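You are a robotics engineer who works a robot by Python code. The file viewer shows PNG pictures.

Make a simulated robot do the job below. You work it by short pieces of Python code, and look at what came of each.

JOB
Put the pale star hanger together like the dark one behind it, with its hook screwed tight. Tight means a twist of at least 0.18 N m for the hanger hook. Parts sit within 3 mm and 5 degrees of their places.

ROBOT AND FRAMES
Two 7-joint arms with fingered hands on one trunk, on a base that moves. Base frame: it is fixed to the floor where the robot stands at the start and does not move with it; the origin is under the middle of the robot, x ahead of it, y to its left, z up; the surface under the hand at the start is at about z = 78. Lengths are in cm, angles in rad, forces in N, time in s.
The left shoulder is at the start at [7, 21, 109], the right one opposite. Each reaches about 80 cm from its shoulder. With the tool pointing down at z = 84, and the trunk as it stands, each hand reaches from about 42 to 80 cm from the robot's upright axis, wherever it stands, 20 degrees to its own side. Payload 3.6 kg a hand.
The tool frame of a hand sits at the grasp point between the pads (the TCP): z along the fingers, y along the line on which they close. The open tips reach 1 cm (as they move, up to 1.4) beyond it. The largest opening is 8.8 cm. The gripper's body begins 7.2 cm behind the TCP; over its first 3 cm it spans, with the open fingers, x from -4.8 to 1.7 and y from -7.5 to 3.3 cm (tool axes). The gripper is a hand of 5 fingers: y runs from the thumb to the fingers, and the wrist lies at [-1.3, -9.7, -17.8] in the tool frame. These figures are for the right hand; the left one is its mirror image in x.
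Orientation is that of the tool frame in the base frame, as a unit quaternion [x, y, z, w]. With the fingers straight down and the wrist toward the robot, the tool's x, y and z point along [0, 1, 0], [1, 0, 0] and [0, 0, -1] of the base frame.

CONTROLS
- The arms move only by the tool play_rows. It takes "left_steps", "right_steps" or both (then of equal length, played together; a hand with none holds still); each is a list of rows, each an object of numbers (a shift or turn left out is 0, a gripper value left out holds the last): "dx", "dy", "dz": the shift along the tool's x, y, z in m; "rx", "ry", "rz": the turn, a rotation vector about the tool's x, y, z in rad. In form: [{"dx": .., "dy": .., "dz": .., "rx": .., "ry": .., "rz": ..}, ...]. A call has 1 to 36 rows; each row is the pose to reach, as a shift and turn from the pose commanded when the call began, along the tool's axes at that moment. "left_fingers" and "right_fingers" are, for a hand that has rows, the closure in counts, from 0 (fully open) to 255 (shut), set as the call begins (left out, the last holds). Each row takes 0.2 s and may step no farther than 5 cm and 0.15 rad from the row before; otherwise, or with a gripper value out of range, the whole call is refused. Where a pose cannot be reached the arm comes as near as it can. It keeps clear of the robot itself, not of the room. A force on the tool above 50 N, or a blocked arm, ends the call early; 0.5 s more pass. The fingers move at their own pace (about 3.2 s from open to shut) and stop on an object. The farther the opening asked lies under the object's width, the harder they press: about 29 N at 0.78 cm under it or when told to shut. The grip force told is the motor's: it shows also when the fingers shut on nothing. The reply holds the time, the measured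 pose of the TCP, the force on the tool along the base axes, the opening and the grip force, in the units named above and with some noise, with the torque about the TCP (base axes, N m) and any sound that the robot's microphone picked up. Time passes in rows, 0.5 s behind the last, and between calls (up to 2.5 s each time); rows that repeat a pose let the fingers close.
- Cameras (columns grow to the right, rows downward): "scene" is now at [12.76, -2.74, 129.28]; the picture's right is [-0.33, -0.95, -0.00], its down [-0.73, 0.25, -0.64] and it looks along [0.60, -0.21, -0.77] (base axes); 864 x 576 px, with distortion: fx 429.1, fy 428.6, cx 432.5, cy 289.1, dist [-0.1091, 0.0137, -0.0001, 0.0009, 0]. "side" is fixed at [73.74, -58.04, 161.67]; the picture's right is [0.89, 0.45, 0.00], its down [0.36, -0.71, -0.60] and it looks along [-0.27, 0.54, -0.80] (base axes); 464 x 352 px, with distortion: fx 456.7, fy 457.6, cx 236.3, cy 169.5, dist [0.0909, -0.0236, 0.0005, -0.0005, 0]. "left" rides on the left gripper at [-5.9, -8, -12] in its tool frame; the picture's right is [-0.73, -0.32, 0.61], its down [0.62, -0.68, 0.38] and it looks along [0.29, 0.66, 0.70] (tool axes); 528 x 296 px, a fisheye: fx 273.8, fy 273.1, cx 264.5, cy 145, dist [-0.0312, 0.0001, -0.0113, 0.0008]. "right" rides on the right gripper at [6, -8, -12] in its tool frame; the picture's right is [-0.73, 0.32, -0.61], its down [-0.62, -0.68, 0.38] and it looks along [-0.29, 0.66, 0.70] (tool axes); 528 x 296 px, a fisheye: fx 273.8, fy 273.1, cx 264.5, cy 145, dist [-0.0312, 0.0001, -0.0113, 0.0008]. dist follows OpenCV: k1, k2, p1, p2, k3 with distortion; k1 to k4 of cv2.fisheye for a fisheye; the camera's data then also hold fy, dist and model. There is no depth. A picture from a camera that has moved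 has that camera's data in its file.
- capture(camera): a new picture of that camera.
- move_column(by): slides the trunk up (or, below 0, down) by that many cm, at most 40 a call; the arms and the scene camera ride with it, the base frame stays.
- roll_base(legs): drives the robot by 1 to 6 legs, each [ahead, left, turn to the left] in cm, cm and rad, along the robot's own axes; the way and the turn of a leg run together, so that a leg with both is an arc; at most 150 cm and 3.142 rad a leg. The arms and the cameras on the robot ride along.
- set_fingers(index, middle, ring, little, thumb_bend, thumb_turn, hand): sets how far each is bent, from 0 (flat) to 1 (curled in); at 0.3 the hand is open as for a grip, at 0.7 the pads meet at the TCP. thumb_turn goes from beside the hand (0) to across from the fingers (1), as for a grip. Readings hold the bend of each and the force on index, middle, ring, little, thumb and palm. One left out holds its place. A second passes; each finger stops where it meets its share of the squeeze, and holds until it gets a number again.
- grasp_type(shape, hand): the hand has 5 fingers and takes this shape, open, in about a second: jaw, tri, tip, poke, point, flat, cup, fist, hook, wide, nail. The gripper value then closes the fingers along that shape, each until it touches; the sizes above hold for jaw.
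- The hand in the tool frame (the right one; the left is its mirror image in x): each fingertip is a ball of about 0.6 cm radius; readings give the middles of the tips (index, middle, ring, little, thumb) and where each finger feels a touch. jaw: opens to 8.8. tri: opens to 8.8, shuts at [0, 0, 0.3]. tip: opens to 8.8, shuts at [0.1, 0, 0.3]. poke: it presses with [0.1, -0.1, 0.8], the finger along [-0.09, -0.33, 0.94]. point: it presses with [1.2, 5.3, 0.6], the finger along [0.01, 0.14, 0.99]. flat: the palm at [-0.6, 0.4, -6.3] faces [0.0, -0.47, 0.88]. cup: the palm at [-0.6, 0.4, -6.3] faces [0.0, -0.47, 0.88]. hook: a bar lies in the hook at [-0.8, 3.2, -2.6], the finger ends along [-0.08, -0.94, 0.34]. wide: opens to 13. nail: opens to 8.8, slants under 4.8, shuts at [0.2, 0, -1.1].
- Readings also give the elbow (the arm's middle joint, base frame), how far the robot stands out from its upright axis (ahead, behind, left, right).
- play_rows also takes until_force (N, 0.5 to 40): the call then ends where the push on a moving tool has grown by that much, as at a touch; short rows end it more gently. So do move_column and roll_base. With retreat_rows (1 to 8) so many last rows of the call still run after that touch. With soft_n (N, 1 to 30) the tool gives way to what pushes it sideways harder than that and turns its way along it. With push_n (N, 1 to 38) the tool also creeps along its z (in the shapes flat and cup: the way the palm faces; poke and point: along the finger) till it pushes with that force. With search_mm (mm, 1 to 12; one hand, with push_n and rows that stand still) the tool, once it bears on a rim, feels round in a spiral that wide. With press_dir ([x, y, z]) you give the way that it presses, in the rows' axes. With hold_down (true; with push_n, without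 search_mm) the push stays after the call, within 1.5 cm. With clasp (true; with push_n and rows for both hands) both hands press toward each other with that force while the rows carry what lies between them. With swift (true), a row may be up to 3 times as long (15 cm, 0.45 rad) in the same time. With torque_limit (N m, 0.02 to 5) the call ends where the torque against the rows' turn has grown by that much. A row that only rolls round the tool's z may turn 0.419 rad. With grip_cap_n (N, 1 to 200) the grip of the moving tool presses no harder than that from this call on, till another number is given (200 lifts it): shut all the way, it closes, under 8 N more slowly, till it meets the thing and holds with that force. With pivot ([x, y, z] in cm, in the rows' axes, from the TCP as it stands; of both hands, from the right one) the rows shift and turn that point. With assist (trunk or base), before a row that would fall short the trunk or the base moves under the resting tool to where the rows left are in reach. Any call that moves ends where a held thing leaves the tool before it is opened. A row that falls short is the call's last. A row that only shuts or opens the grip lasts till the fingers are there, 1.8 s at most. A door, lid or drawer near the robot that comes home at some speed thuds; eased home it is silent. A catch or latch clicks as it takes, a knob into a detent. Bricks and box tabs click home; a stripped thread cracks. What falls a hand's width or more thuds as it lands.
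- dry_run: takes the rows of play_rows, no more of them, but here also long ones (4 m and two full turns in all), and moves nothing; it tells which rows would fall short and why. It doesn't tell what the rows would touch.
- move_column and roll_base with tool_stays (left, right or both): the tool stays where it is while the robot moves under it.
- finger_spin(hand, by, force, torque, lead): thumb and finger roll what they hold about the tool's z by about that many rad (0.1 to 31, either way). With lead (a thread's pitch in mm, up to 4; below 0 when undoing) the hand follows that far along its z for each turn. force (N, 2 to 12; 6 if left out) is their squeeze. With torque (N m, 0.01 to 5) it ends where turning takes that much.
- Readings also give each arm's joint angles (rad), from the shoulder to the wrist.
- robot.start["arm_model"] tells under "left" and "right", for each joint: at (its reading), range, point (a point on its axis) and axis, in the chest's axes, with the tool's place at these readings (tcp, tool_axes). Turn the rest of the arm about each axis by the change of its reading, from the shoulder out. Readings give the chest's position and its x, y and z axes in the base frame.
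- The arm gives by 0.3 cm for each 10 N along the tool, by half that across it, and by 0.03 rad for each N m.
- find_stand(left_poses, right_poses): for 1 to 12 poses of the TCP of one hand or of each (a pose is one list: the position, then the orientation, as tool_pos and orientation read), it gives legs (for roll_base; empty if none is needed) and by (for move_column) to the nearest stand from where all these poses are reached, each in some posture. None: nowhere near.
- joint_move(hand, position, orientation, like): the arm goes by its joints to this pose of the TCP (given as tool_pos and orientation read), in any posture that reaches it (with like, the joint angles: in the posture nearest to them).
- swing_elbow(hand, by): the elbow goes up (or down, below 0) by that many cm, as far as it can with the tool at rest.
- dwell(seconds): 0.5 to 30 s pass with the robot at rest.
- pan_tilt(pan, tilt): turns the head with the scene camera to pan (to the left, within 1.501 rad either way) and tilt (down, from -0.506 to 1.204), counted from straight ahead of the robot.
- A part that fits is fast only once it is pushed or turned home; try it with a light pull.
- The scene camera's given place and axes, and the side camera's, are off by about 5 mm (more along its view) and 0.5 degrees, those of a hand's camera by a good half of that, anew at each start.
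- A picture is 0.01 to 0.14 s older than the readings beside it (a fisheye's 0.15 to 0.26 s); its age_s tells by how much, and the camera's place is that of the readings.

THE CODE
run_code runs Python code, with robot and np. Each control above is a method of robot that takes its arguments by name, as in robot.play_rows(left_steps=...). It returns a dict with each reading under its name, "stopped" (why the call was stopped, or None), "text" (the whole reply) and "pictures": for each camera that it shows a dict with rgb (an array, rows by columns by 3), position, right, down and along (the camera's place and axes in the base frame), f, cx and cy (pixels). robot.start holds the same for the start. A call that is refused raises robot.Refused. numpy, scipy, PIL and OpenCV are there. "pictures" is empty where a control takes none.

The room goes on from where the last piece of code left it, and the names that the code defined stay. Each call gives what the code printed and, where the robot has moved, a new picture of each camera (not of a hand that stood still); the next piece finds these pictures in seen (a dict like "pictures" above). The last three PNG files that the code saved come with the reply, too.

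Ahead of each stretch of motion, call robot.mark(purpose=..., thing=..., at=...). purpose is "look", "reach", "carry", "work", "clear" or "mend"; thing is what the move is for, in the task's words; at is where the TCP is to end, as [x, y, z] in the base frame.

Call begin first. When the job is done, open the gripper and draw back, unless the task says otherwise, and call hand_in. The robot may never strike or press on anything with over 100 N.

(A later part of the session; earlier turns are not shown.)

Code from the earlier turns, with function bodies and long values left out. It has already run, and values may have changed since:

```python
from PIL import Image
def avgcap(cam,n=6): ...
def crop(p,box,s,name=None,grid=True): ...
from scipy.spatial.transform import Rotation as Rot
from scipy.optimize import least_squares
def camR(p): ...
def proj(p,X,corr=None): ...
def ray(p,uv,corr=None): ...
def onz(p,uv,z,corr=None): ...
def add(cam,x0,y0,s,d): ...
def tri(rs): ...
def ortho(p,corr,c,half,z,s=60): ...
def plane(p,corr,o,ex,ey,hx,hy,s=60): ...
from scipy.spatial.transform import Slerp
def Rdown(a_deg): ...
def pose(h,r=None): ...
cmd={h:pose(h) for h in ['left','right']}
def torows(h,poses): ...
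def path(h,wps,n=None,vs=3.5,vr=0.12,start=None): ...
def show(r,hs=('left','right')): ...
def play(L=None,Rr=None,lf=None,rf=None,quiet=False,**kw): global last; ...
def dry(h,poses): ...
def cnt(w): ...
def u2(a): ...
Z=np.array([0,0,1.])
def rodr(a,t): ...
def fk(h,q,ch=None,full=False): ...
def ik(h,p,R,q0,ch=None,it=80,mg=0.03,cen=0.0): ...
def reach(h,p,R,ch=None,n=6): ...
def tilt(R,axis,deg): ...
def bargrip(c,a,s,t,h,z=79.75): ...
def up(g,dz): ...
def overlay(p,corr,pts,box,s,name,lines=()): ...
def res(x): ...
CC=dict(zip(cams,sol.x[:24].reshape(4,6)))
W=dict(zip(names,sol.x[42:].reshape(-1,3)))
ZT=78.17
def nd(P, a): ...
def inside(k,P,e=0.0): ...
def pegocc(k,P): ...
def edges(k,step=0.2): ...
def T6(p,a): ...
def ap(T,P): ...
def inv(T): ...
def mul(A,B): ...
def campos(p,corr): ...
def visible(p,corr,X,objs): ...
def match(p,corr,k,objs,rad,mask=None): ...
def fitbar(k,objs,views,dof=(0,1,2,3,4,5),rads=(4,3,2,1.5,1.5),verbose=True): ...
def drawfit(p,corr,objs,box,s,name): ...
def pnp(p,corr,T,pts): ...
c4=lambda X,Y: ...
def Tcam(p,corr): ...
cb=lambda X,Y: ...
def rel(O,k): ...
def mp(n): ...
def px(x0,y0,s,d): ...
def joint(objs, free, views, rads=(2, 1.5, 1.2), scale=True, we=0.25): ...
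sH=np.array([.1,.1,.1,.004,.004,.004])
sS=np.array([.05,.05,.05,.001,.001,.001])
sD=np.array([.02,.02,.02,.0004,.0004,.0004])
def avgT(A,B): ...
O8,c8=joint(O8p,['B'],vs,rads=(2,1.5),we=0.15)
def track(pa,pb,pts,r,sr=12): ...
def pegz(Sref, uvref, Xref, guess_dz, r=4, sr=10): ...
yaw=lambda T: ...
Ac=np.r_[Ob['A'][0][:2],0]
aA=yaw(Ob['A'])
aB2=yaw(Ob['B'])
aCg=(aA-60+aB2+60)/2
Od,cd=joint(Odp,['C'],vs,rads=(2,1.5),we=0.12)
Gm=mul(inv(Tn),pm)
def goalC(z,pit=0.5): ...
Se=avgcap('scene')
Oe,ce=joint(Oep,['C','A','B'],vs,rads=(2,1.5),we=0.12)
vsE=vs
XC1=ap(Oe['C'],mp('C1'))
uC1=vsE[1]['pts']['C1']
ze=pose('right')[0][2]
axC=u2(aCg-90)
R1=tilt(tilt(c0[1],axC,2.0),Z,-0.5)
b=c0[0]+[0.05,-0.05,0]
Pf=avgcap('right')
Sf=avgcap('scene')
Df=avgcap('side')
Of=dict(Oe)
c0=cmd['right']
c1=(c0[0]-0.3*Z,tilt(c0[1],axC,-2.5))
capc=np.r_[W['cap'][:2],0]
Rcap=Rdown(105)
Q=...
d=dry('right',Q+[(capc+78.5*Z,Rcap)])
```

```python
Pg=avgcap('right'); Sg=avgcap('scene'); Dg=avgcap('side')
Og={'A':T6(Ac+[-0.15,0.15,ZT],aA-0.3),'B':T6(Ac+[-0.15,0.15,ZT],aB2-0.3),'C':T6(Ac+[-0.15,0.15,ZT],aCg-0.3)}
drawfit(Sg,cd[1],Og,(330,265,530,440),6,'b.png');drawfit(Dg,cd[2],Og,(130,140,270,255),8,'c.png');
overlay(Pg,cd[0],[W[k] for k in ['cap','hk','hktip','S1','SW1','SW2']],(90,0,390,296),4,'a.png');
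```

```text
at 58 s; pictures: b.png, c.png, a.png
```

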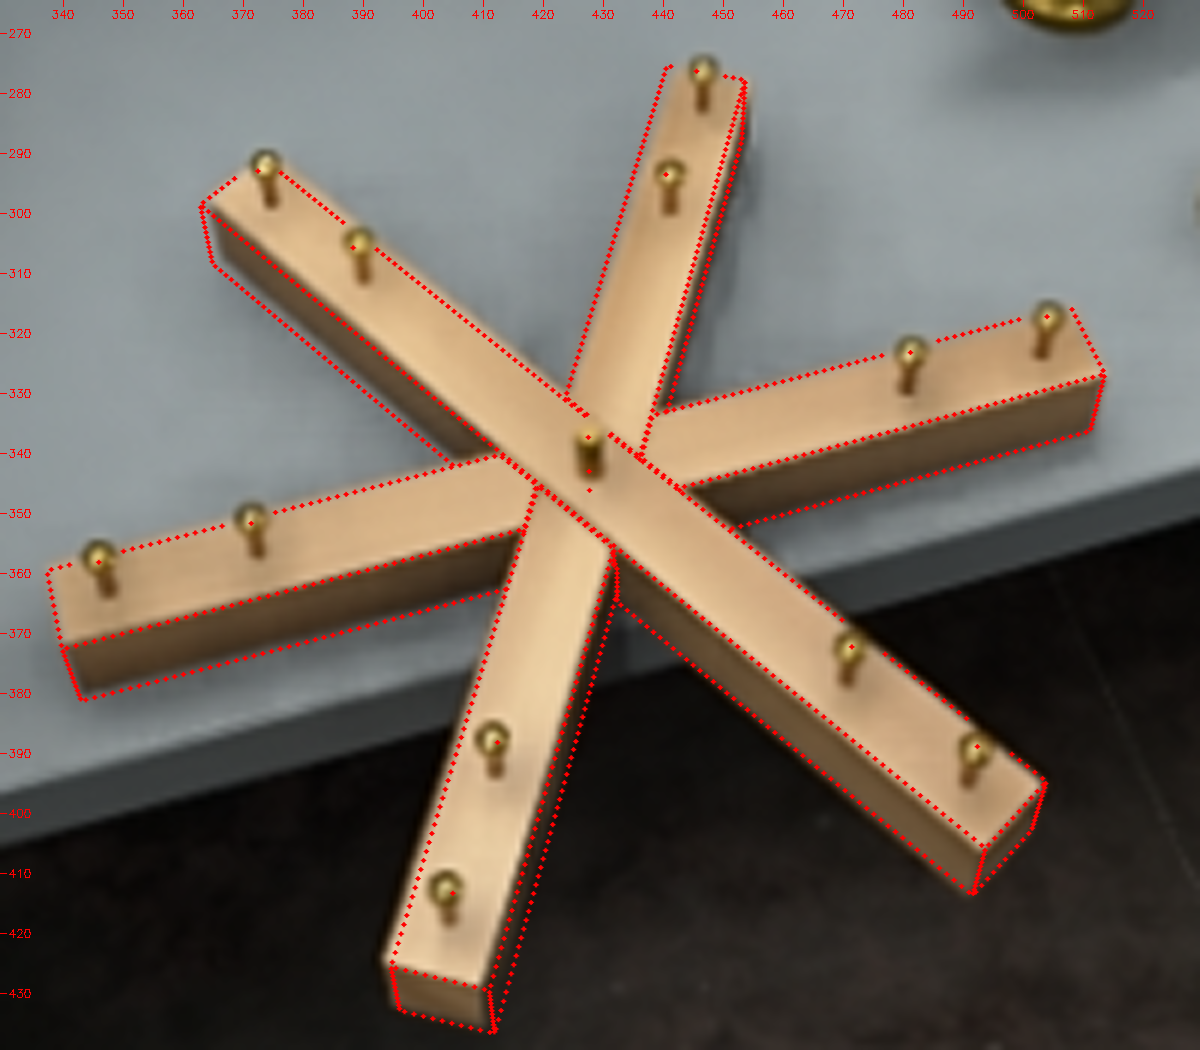

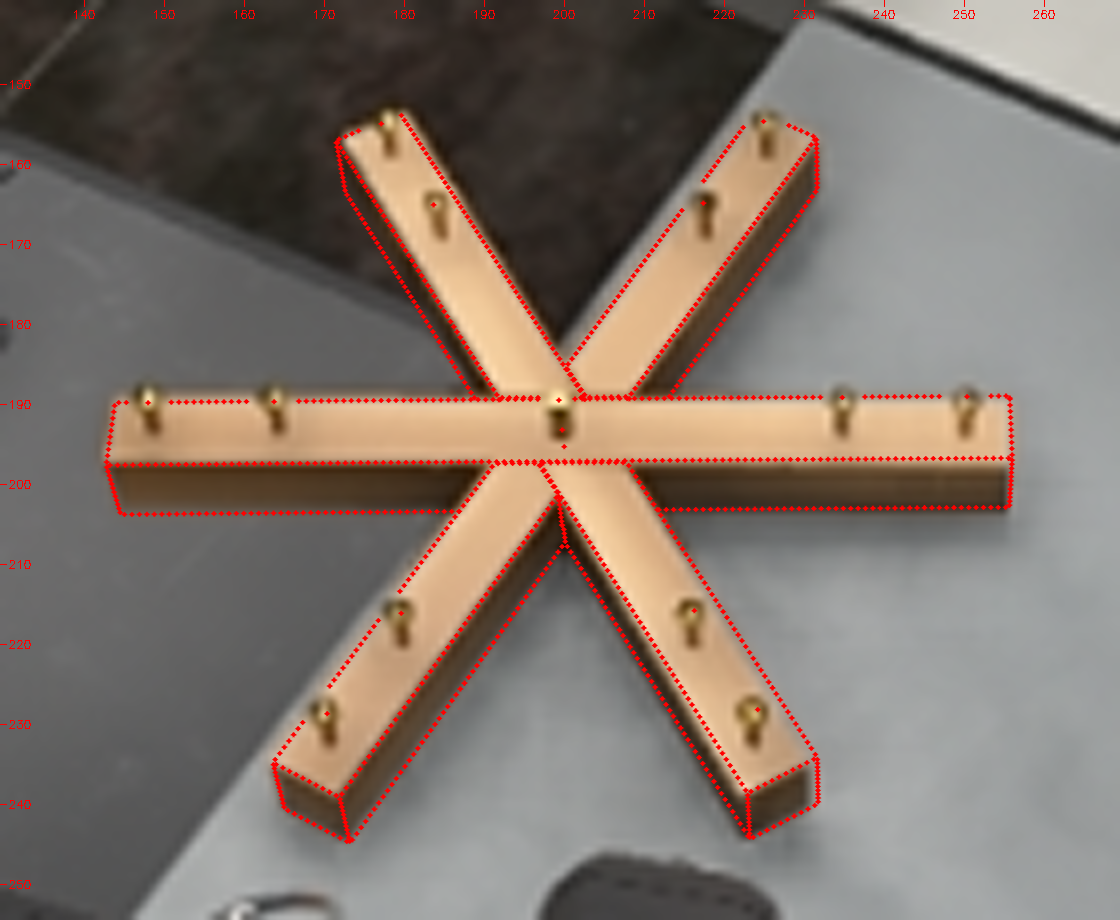

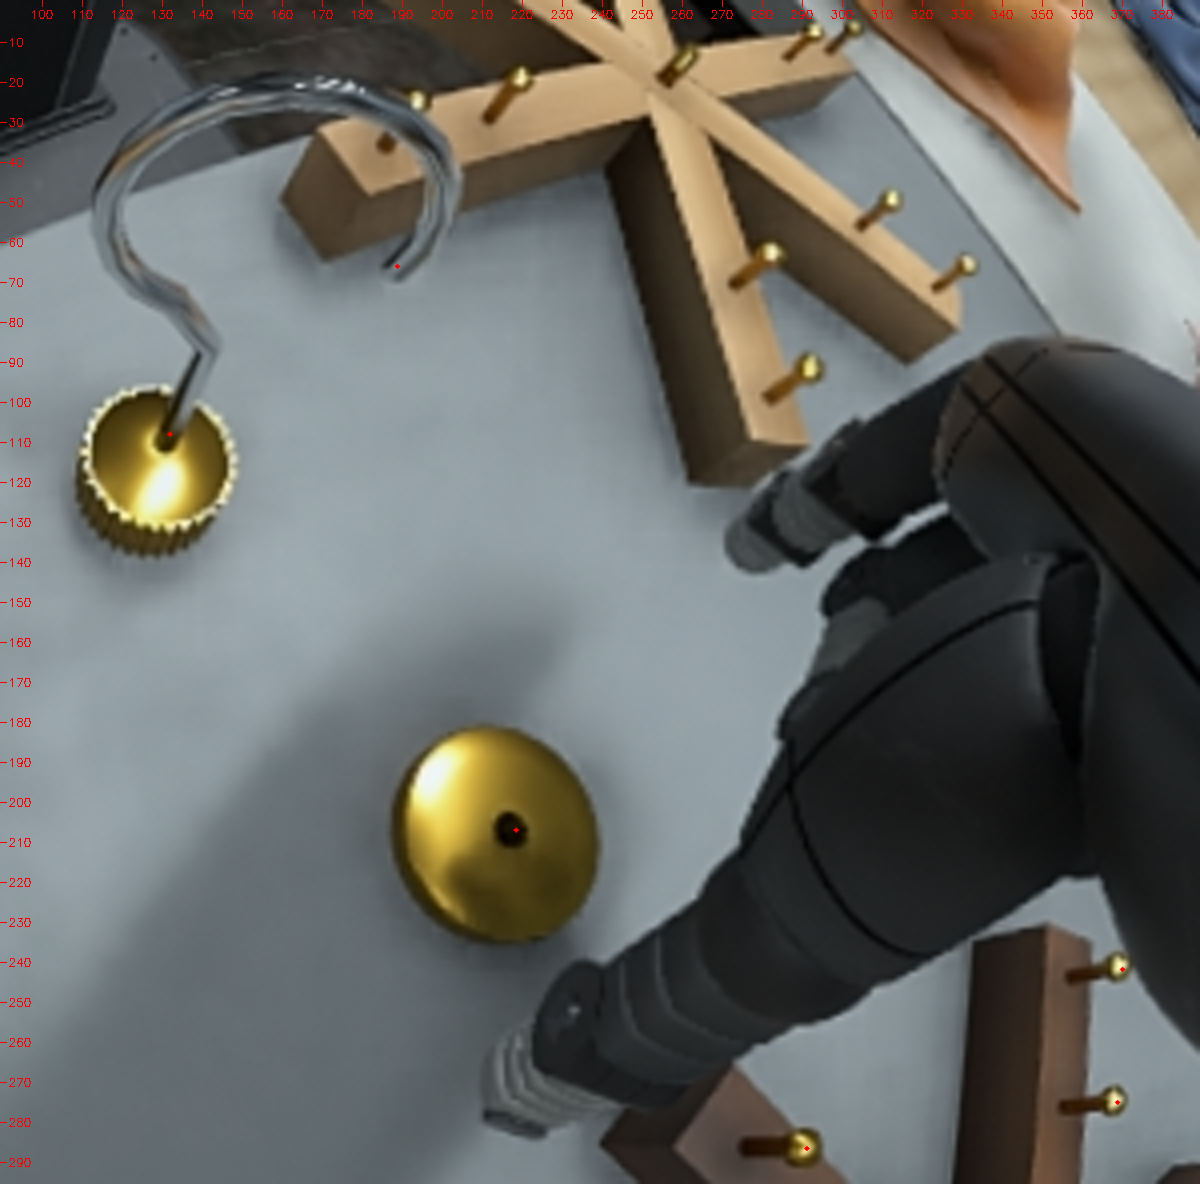

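```python
hmN=np.zeros((296,528),np.uint8); hmN[115:]=1; hmN[:,335:]=1; hmN[:,:205]=1
vs=[dict(p=Pg,corr=cd[0],mask=hmN,sig=sH*1.5,pts=px(90,0,4,dict(A3=(519,78),A2=(813,34),B3=(770,254),B4=(809,368),C3=(892,201),C4=(966,266),S1=(804,1146),SW1=(1119,967),SW2=(1115,1101),cap=(511,829)))),
    dict(p=Sg,corr=cd[1],sig=sS*.5,rad=1.5,pts=px(330,265,6,dict(A1=(99,557),A2=(251,519),A3=(911,353),A4=(1048,317),B1=(446,888),B2=(492,738),B3=(670,174),B4=(703,70),C1=(976,748),C2=(850,648),C3=(359,242),C4=(265,164)))),
    dict(p=Dg,corr=CC['side'],sig=sD,rad=1.2,pts=px(130,140,8,dict(A1=(766,124),A2=(704,205),A3=(399,613),A4=(324,712),B1=(388,122),B2=(436,204),B3=(691,612),B4=(752,711),C1=(148,400),C2=(274,400),C3=(842,401),C4=(966,401))))]
Og,cg=joint(Og,['C','A','B'],vs,rads=(2,1.5),we=0.08); rel(Og,'B'); rel(Og,'C')
for k in 'ABC': print(k,Og[k][0],Og[k][1].as_euler('ZYX',degrees=True))
print(cg[0])
def circ(c,r,n=40,R=None):
    t=np.arange(n)*2*np.pi/n; P=np.c_[r*np.cos(t),r*np.sin(t),0*t]
    return np.array(c)+(P if R is None else R.apply(P))
hkc=np.r_[W['hk'][:2],0]; aH=56.3
def hookpts():
    t=np.radians(np.arange(-20,215,10)); arc=np.c_[2.15*np.cos(t),0*t,7.6+2.15*np.sin(t)]
    return np.vstack([arc,np.c_[np.zeros((8,2)),np.linspace(1.8,4.6,8)],circ([0,0,0],1.36,24),circ([0,0,1.2],1.36,24)])
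def cappts(): return np.vstack([circ([0,0,0],1.95),circ([0,0,.3],1.95),circ([0,0,.8],.3,10)])
X=np.vstack([ap(T6(hkc+ZT*Z,aH),hookpts()),cappts()+capc+ZT*Z])
overlay(Pg,cg[0],X,(100,10,250,245),6,'a.png');overlay(Sg,cg[1],X,(485,240,575,315),12,'b.png');
```

```text
scale [0.003 0.003]
dcorr [ 0.016  0.1   -0.024  0.004  0.004  0.003] {'A3': [-0.1, 0.0], 'A2': [-0.1, 0.0], 'B3': [-0.1, -0.0], 'B4': [0.1, 0.1], 'C3': [-0.2, 0.1], 'C4': [0.3, -0.1], 'S1': [-0.1, 0.1], 'SW1': [0.0, 0.1], 'SW2': [-0.0, -0.2], 'cap': [0.1, -0.0]}
dcorr [-0.006  0.011 -0.004 -0.    -0.     0.   ] {'A1': [-0.0, 0.0], 'A2': [0.0, 0.0], 'A3': [0.0, -0.1], 'A4': [0.0, 0.1], 'B1': [-0.0, 0.1], 'B2': [0.2, 0.1], 'B3': [0.1, -0.0], 'B4': [-0.0, 0.1], 'C1': [-0.2, 0.1], 'C2': [0.1, -0.2], 'C3': [-0.0, 0.0], 'C4': [-0.0, 0.0]}
dcorr [ 0.004  0.006 -0.002 -0.     0.    -0.   ] {'A1': [-0.0, -0.1], 'A2': [0.1, -0.1], 'A3': [0.1, -0.0], 'A4': [0.1, 0.1], 'B1': [-0.3, -0.0], 'B2': [0.1, -0.0], 'B3': [-0.1, 0.2], 'B4': [0.0, 0.3], 'C1': [-0.0, -0.0], 'C2': [-0.1, 0.0], 'C3': [-0.1, 0.1], 'C4': [0.0, 0.1]}
rel B [ 0.081 -0.048  0.004] [-121.101    0.088    1.523]
rel C [-0.027  0.005  0.02 ] [-60.733  -0.11    0.352]
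A [ 42.17  -12.165  78.133] [87.247  0.024 -0.018]
B [ 42.221 -12.086  78.137] [-33.854   0.06    1.512]
C [ 42.164 -12.191  78.153] [26.514 -0.114  0.322]
[ 0.041  0.278 -0.22  -0.004  0.005  0.006]
at 58 s; pictures: a.png, b.png
```

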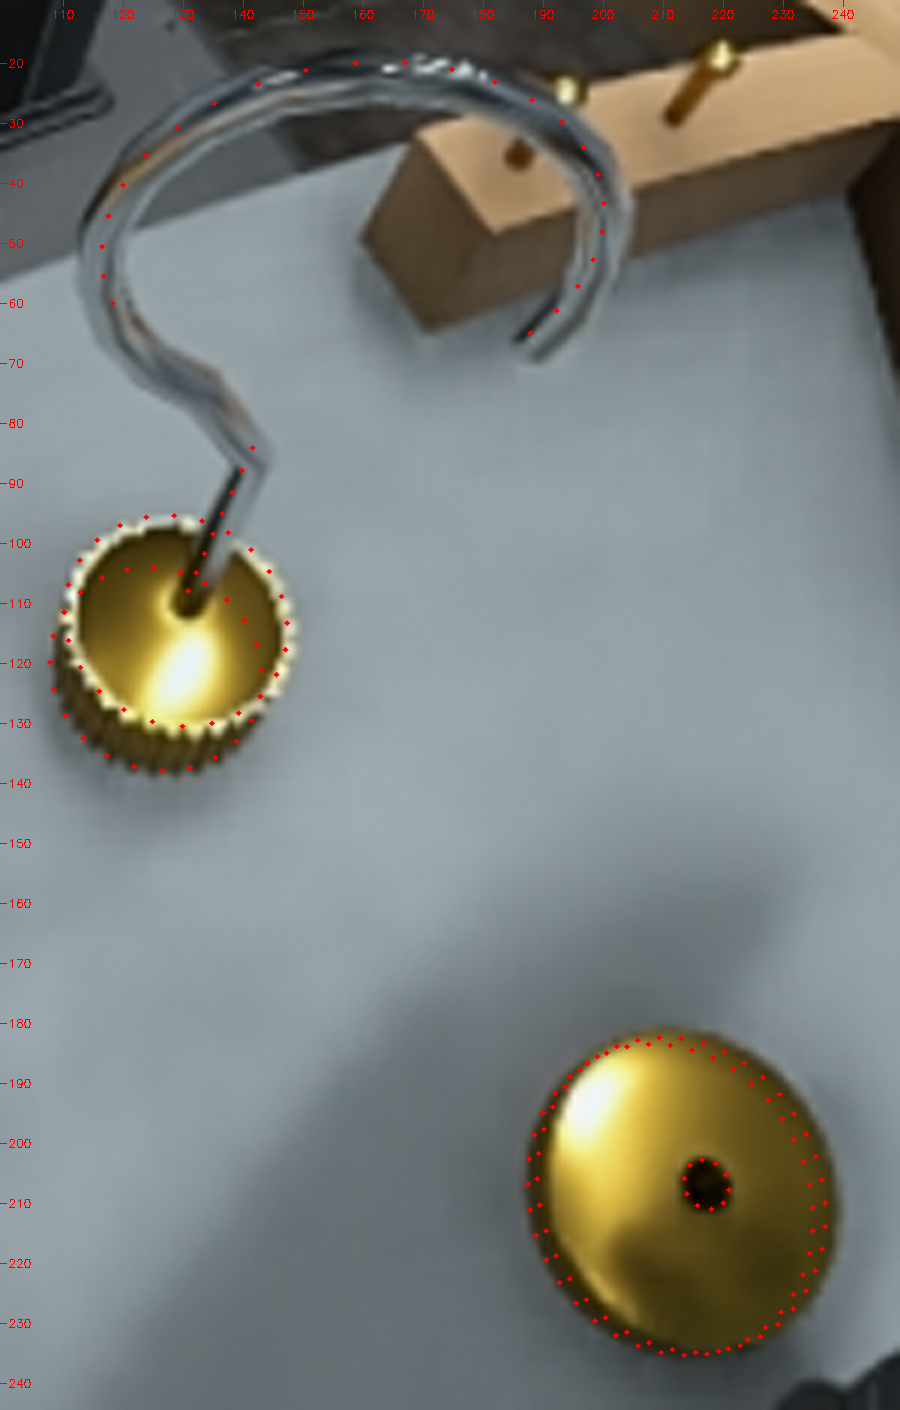

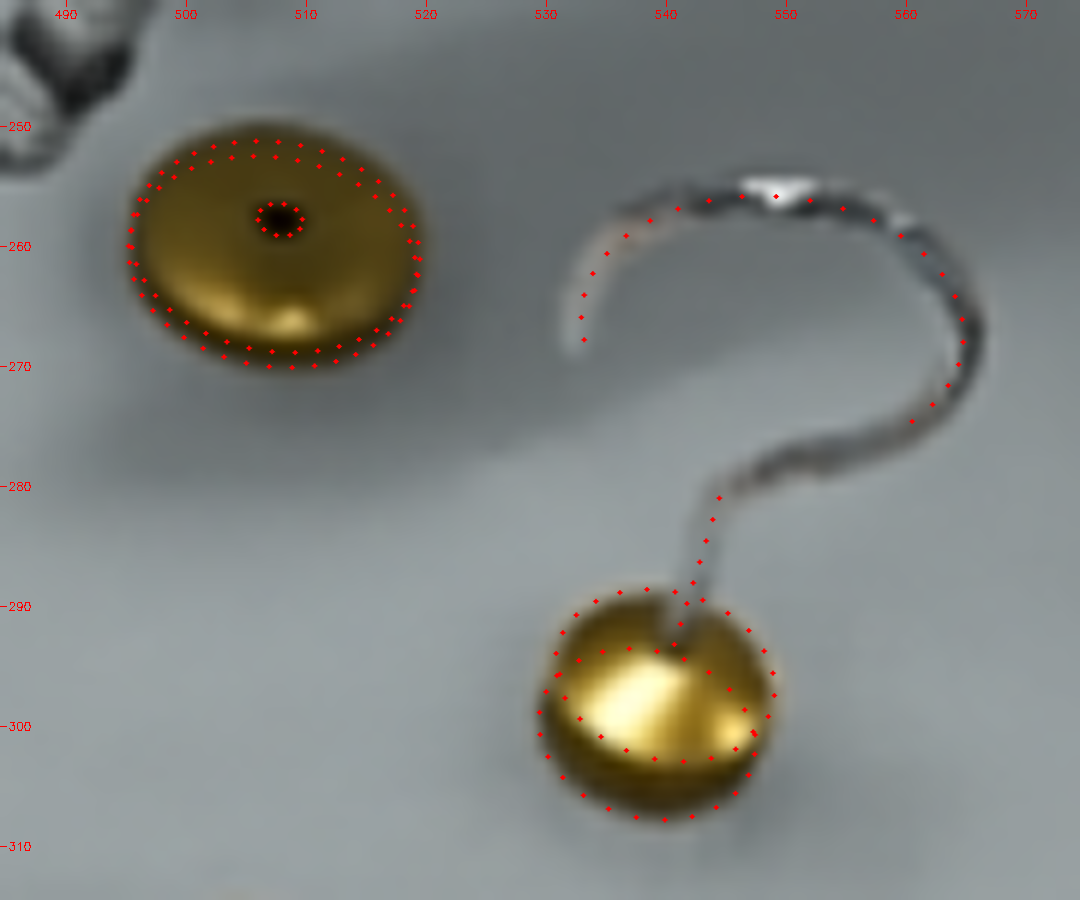

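```python
r=play(Rr=path('right',[(capc+(ZT+2.2)*Z,Rcap)],n=6),rf=cnt(4.9)); print(r['right_fingertips'],r['right_joint angles'])
Ph=avgcap('right',3); crop(Ph,(150,100,330,296),6,'a.png');
```

```text
t 59.5 stopped None
right [ 53.88 -29.77  80.4 ] yaw 104.59 z [-0.001 -0.006 -1.   ] F [-0.7, 0.0, 0.1] M [0.02, 0.04, 0.0] w 4.89 g 0.2 ff [0.1, 0.0, 0.0, 0.1, 0.0, 0.1]
  > right joints allow a turn about the tool's z of: [1.222, -0.175]
[[-0.04, 2.99, -1.02], [-0.7, -0.32, -4.0], [-2.07, -0.67, -4.62], [-3.06, -0.76, -5.18], [0.01, -3.16, -1.08]] [1.47, 0.848, -1.773, 1.077, 2.3, -1.368, -1.761]
at 60 s; pictures: scene, right, side, a.png
```

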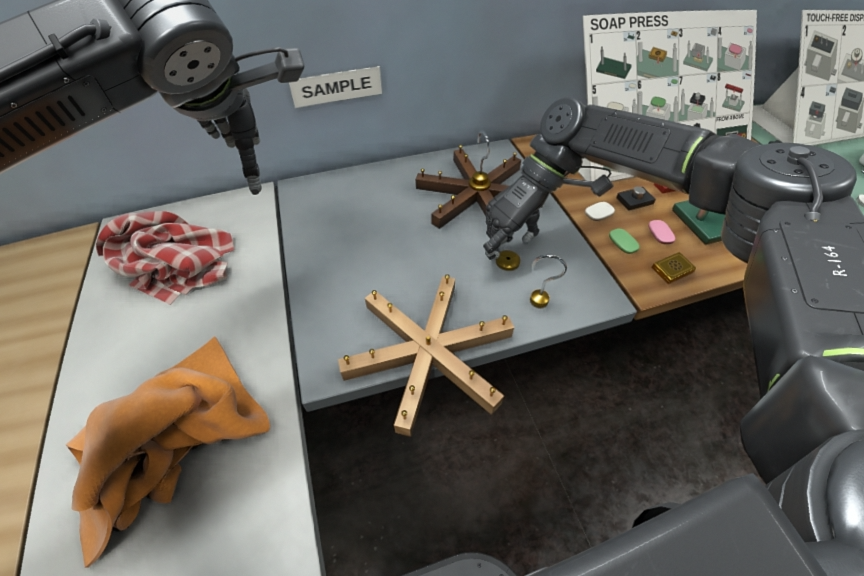

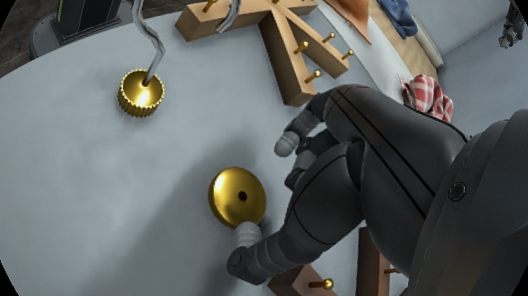

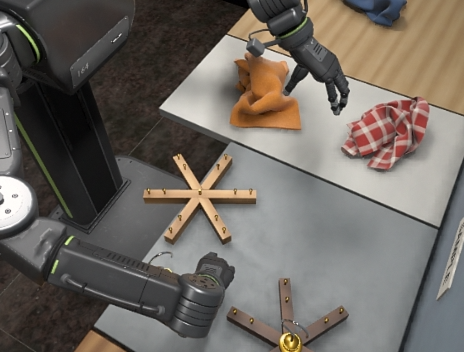

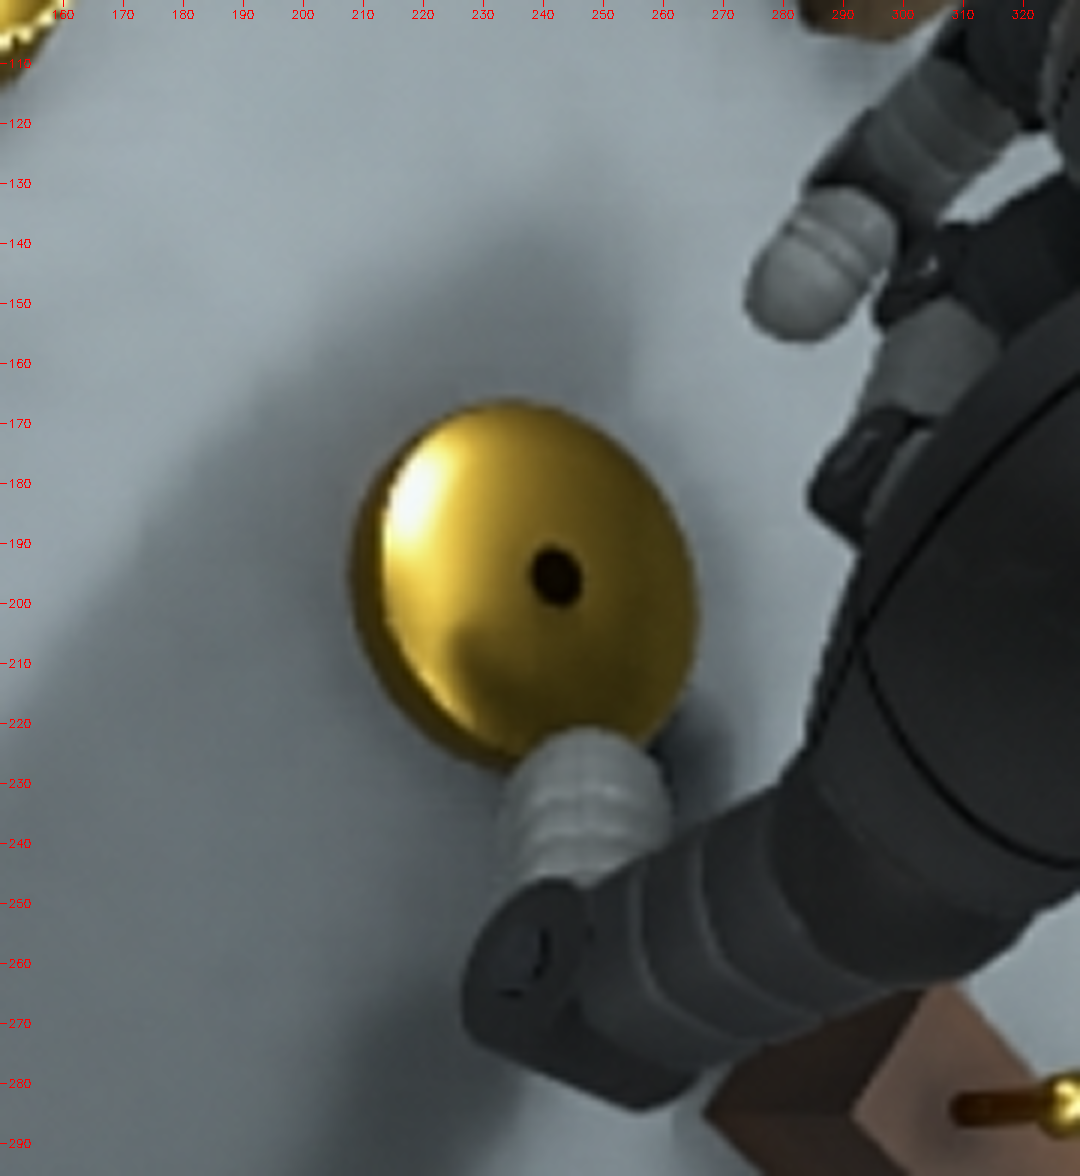

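```python
g=(capc+[0.0,0.05,ZT-0.05],Rcap)
r=play(Rr=path('right',[g],n=4),until_force=4)
r=play(Rr=[cmd['right']]*4,push_n=3)
r=play(Rr=[cmd['right']]*3,push_n=3,rf=255,grip_cap_n=6); print(r['right_fingertips'])
```

```text
t 60.9 stopped None
right [ 53.86 -29.92  78.1 ] yaw 104.59 z [-0.001 -0.006 -1.   ] F [-1.0, 0.5, 0.6] M [0.03, 0.0, 0.0] w 4.89 g 0.0 ff [0.0, 0.1, 0.0, 0.1, 0.0, 0.1]
  > right joints allow a turn about the tool's z of: [1.047, -0.175]
t 61.9 stopped None
right [ 53.91 -29.88  77.73] yaw 104.59 z [-0.001 -0.006 -1.   ] F [0.1, 1.1, 0.3] M [-0.01, 0.0, 0.01] w 4.89 g 0.1 ff [0.0, 0.1, 0.1, 0.0, 0.0, 0.0]
  > right joints allow a turn about the tool's z of: [1.047, -0.175]
t 64.0 stopped None
right [ 54.11 -29.94  77.52] yaw 104.59 z [-0.003 -0.004 -1.   ] F [1.0, 0.2, 3.2] M [-0.01, -0.01, 0.01] w 3.42 g 6.4 ff [6.3, 0.0, 0.0, 0.1, 7.0, 0.1]
  > right joints allow a turn about the tool's z of: [1.047, -0.175]
[[0.08, 2.31, -1.1], [-0.7, -0.27, -4.74], [-2.15, -0.67, -5.19], [-3.06, -0.54, -5.79], [0.1, -2.43, -1.22]]
at 64 s; pictures: scene, right, side
```

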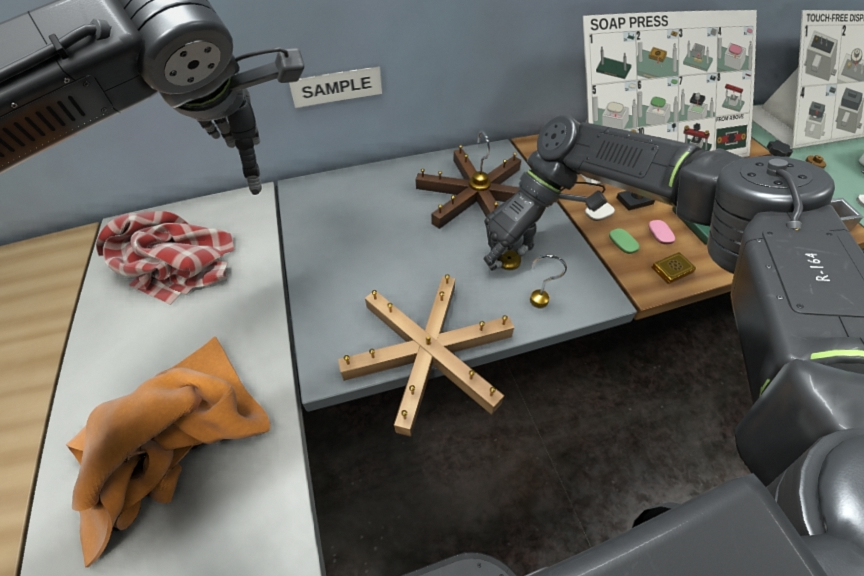

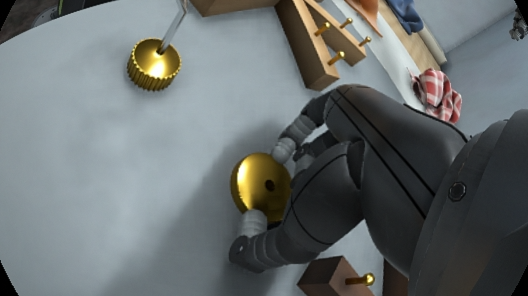

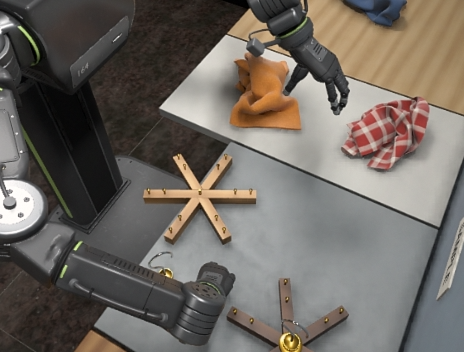

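```python
Pi=avgcap('right',3); capgrip=pose('right')
Ac=np.r_[Og['A'][0][:2],0]; aA=yaw(Og['A'])
robot.mark(purpose='carry',thing='brass cap onto the stud',at=list(map(float,Ac+80*Z)))
c0=cmd['right']
r=play(Rr=[(c0[0]+dz*Z,c0[1]) for dz in (0.5,1.3,2.1,2.9)]); print(r['right_fingertips'])
Pj=avgcap('right',3); Image.fromarray(np.hstack([crop(Pi,(210,120,320,250),6),crop(Pj,(210,120,320,250),6)])).save('a.png')
```

```text
t 65.3 stopped None
right [ 53.84 -29.97  80.3 ] yaw 104.59 z [-0.003 -0.004 -1.   ] F [0.3, 0.5, 0.1] M [-0.01, -0.02, -0.02] w 3.38 g 6.3 ff [5.3, 0.0, 0.0, 0.0, 5.0, 0.0]
  > right joints allow a turn about the tool's z of: [1.222, -0.175]
[[0.08, 2.31, -1.1], [-0.67, -0.17, -4.95], [-2.07, -0.48, -5.43], [-3.06, -0.54, -5.79], [0.05, -2.39, -1.12]]
at 65 s; pictures: scene, right, side, a.png
```

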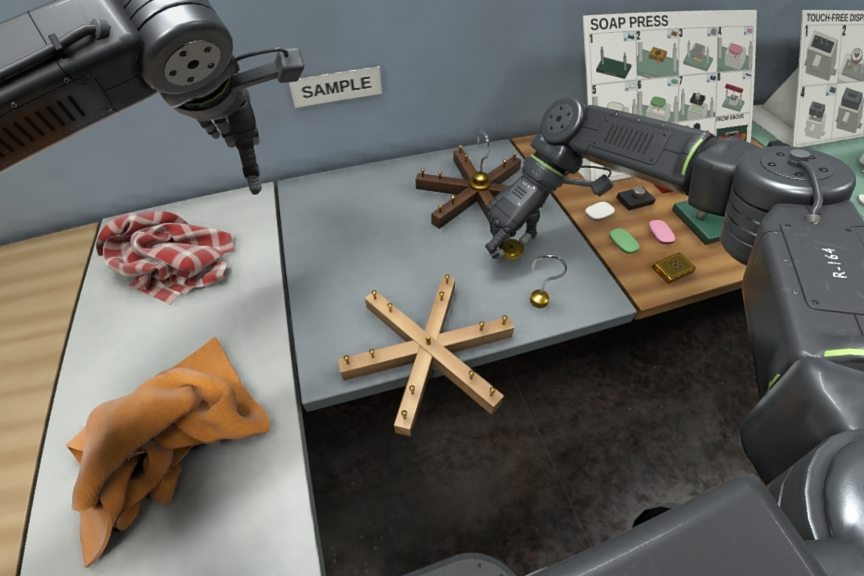

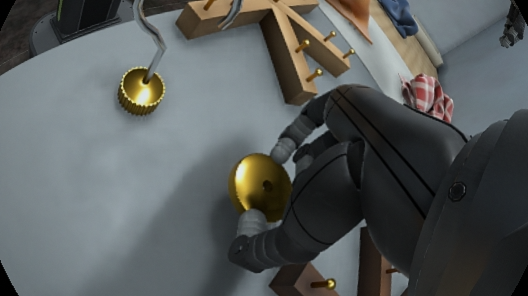

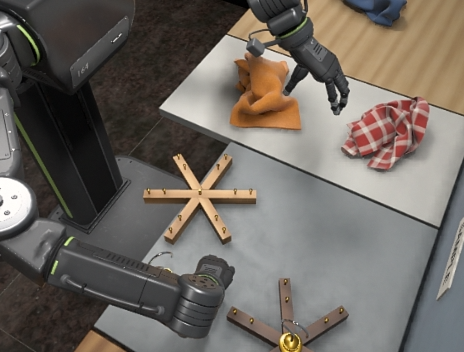

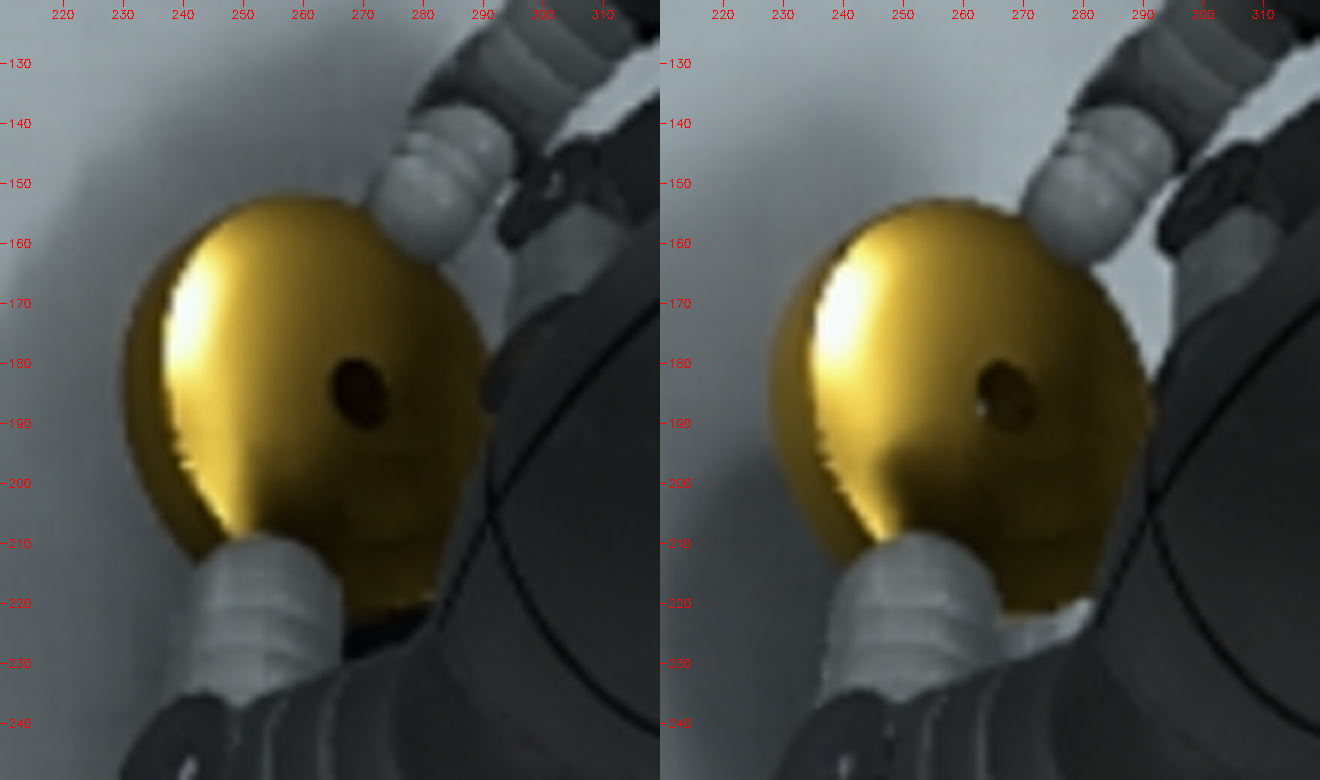

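```python
pm=pose('right'); cH=np.mean([cd[0],cg[0],c8[0]],0)
hole=onz(Pj,(267.0,185.3),pm[0][2]+1.42,cH); capT=pm[1].inv().apply(hole-pm[0])+[0,0,0.8]; print(capT)
Rp=Rdown(114)
tg=lambda z:(Ac+z*Z-Rp.apply(capT),Rp)
Q=path('right',[(np.array([53.3,-28.0,83.6]),Rcap),(np.array([48.0,-19,85.0]),Rdown(110)),(tg(84.3)[0]+[0.6,-0.8,0],Rp),tg(82.55)],vs=2.6); Q+=[Q[-1]]*2; print(len(Q))
d=dry('right',Q+[tg(80.55)])
if 'every row' in d['text']:
    r=play(Rr=Q); print(r['right_joint angles'],cmd['right'][0])
    Pk=avgcap('right'); Sk=avgcap('scene'); Dk=avgcap('side')
    def cappts(): return np.vstack([circ([0,0,0],2.0),circ([0,0,.55],2.0),circ([0,0,.8],.32,10)])
    Xc=cappts()+ap(pose('right'),capT); print(ap(pose('right'),capT)-Ac)
    pegsX=np.array([ap(Og[k],mp(k+i)) for k in 'ABC' for i in '1234']+[ap(Og['A'],[0,0,3.82])])
    overlay(Pk,cH,np.vstack([Xc,pegsX]),(60,0,360,296),4,'a.png');overlay(Sk,cg[1],np.vstack([Xc,pegsX]),(330,265,530,440),6,'b.png');
```

```text
[-0.017 -0.143 -0.62 ]
15
every row is in reach
right fingertips at the last pose, as now bent (base frame): [[40.8, -9.9, 81.0], [42.5, -11.9, 84.8], [43.9, -11.6, 85.3], [44.9, -11.3, 85.7], [42.7, -14.2, 81.0]]
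t 68.3 stopped None
right [ 41.84 -12.01  81.89] yaw 114.13 z [ 0.005  0.003 -1.   ] F [-0.3, 0.0, -0.9] M [0.02, 0.02, -0.02] w 3.38 g 6.0 ff [5.4, 0.0, 0.0, 0.1, 5.0, 0.1]
  > right joints allow a turn about the tool's z of: [3.491, -2.094]
[1.546, 0.862, -1.827, 1.855, 2.103, -1.012, -1.25] [ 42.096 -12.041  81.93 ]
[-0.259  0.029 82.51 ]
at 68 s; pictures: scene, right, side, a.png, b.png
```

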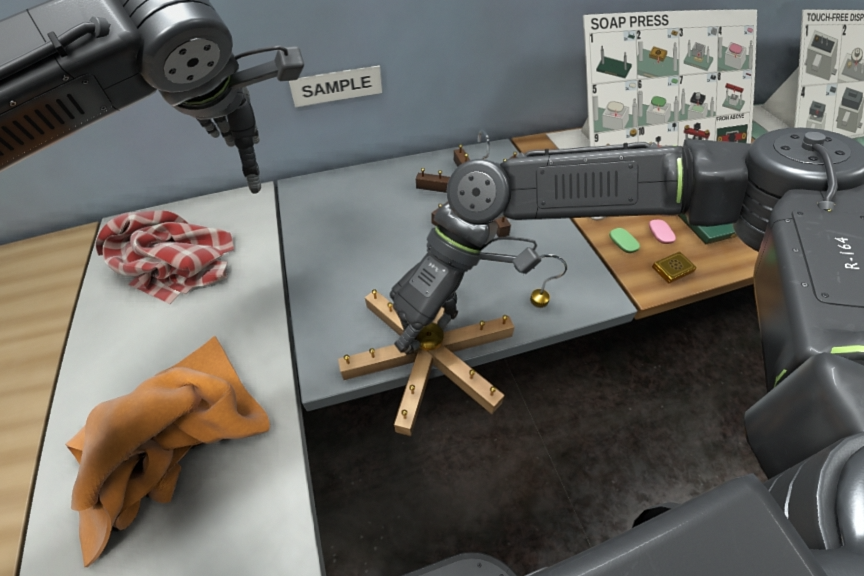

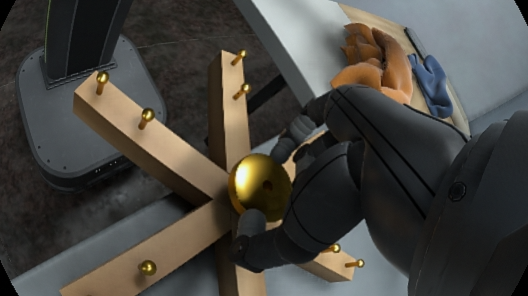

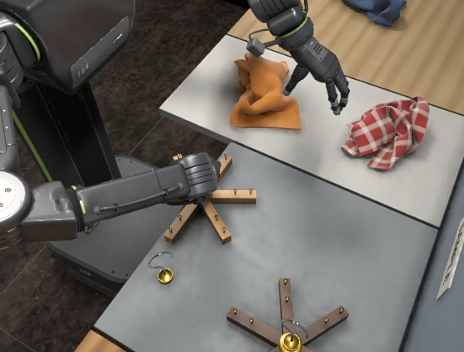

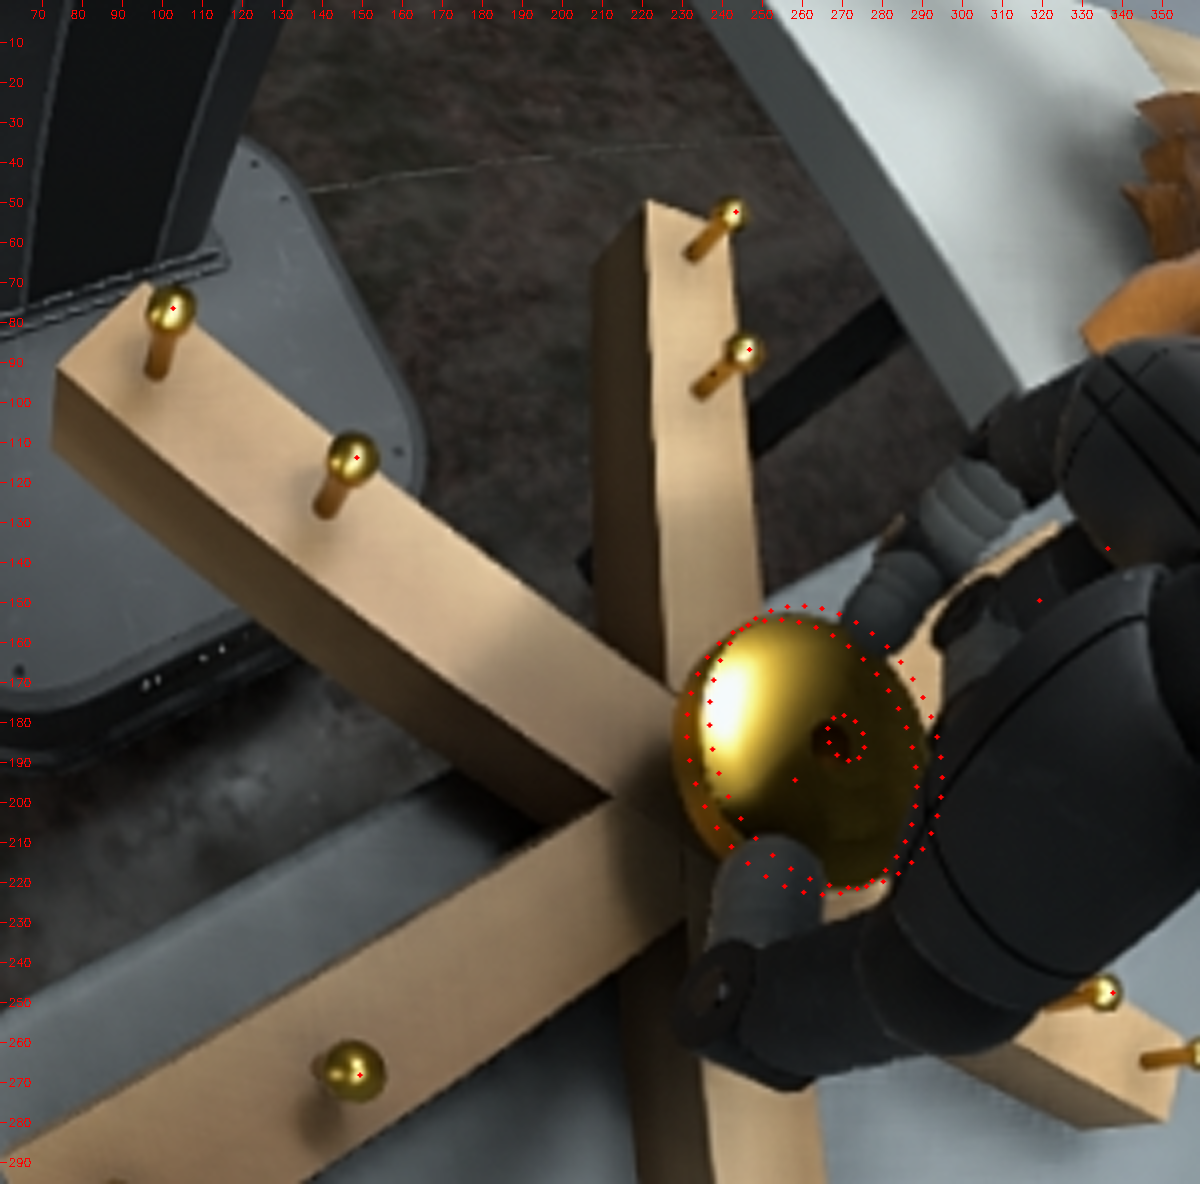

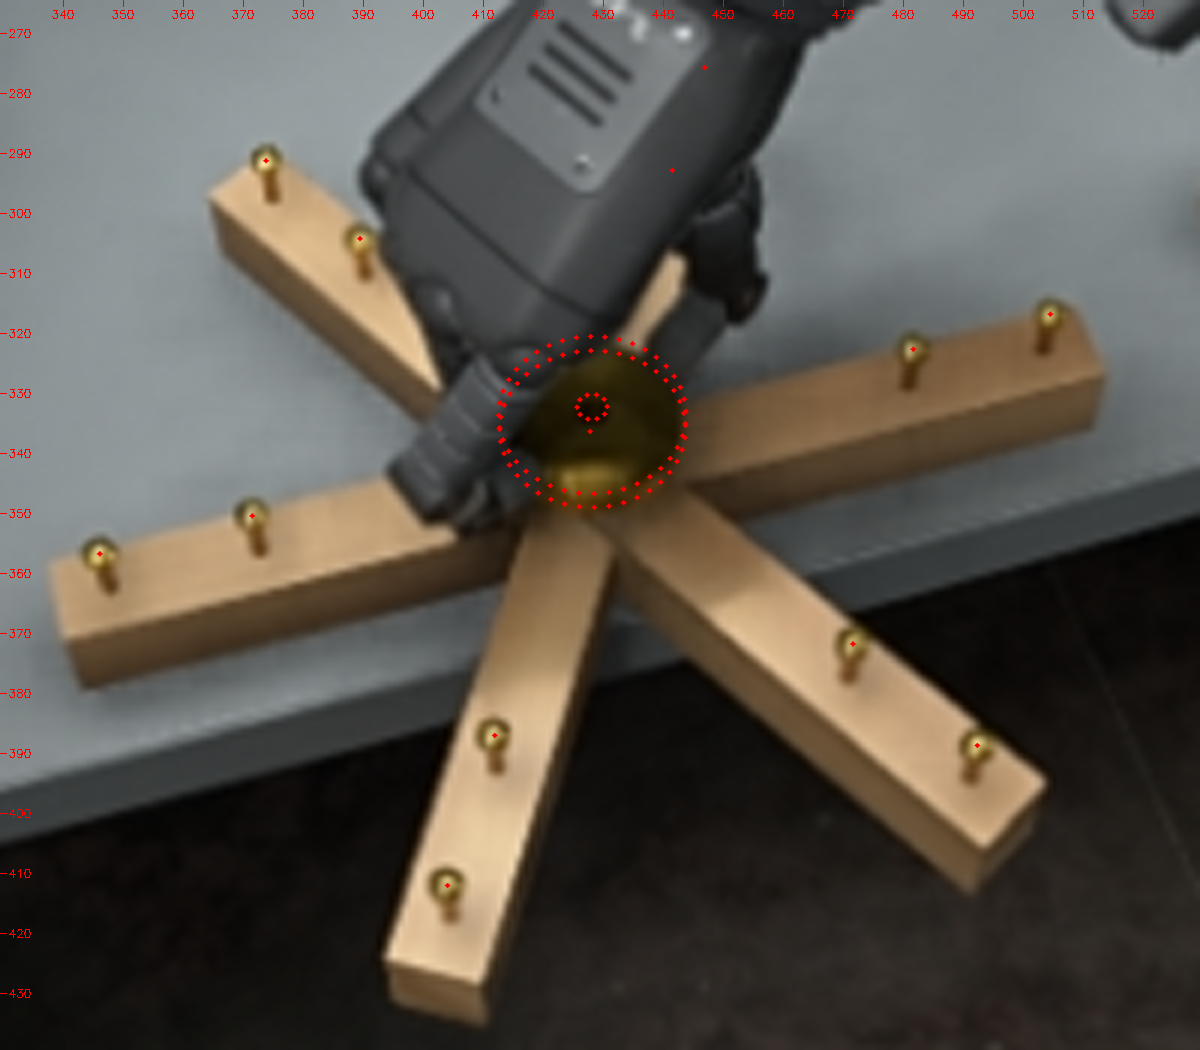

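```python
def calib(p,corr,pts,O,sg):
    X=np.array([ap(O[n[0]],mp(n)) if n[0] in O else W[n] for n in pts]); U=np.array(list(pts.values()))
    s=least_squares(lambda x:np.r_[(proj(p,X,corr+x)-U).ravel()/0.2,x/sg],np.zeros(6),loss='soft_l1'); print('calib rms',(s.fun[:-6].std()*.2).round(2),s.x); return corr+s.x
ptsK=px(60,0,4,dict(C1=(171,310),C2=(353,458),B1=(733,213),B2=(746,352),A3=(355,1071),C3=(1104,992)))
ck=calib(Pk,cH,ptsK,Og,sH*1.5)
def gam(im,g=0.5): return (255*(im/255.)**g).astype(np.uint8)
Image.fromarray(gam(crop(Pk,(220,140,310,230),10))).save('a.png');Image.fromarray(gam(crop(Sk,(405,315,450,355),20))).save('b.png')
print(onz(Pk,(267.0,185.3),83.31,ck)-Ac)
```

```text
calib rms 0.14 [ 0.078 -0.07  -0.094 -0.003  0.001 -0.004]
[-0.282 -0.146 83.31 ]
at 68 s; pictures: a.png, b.png
```

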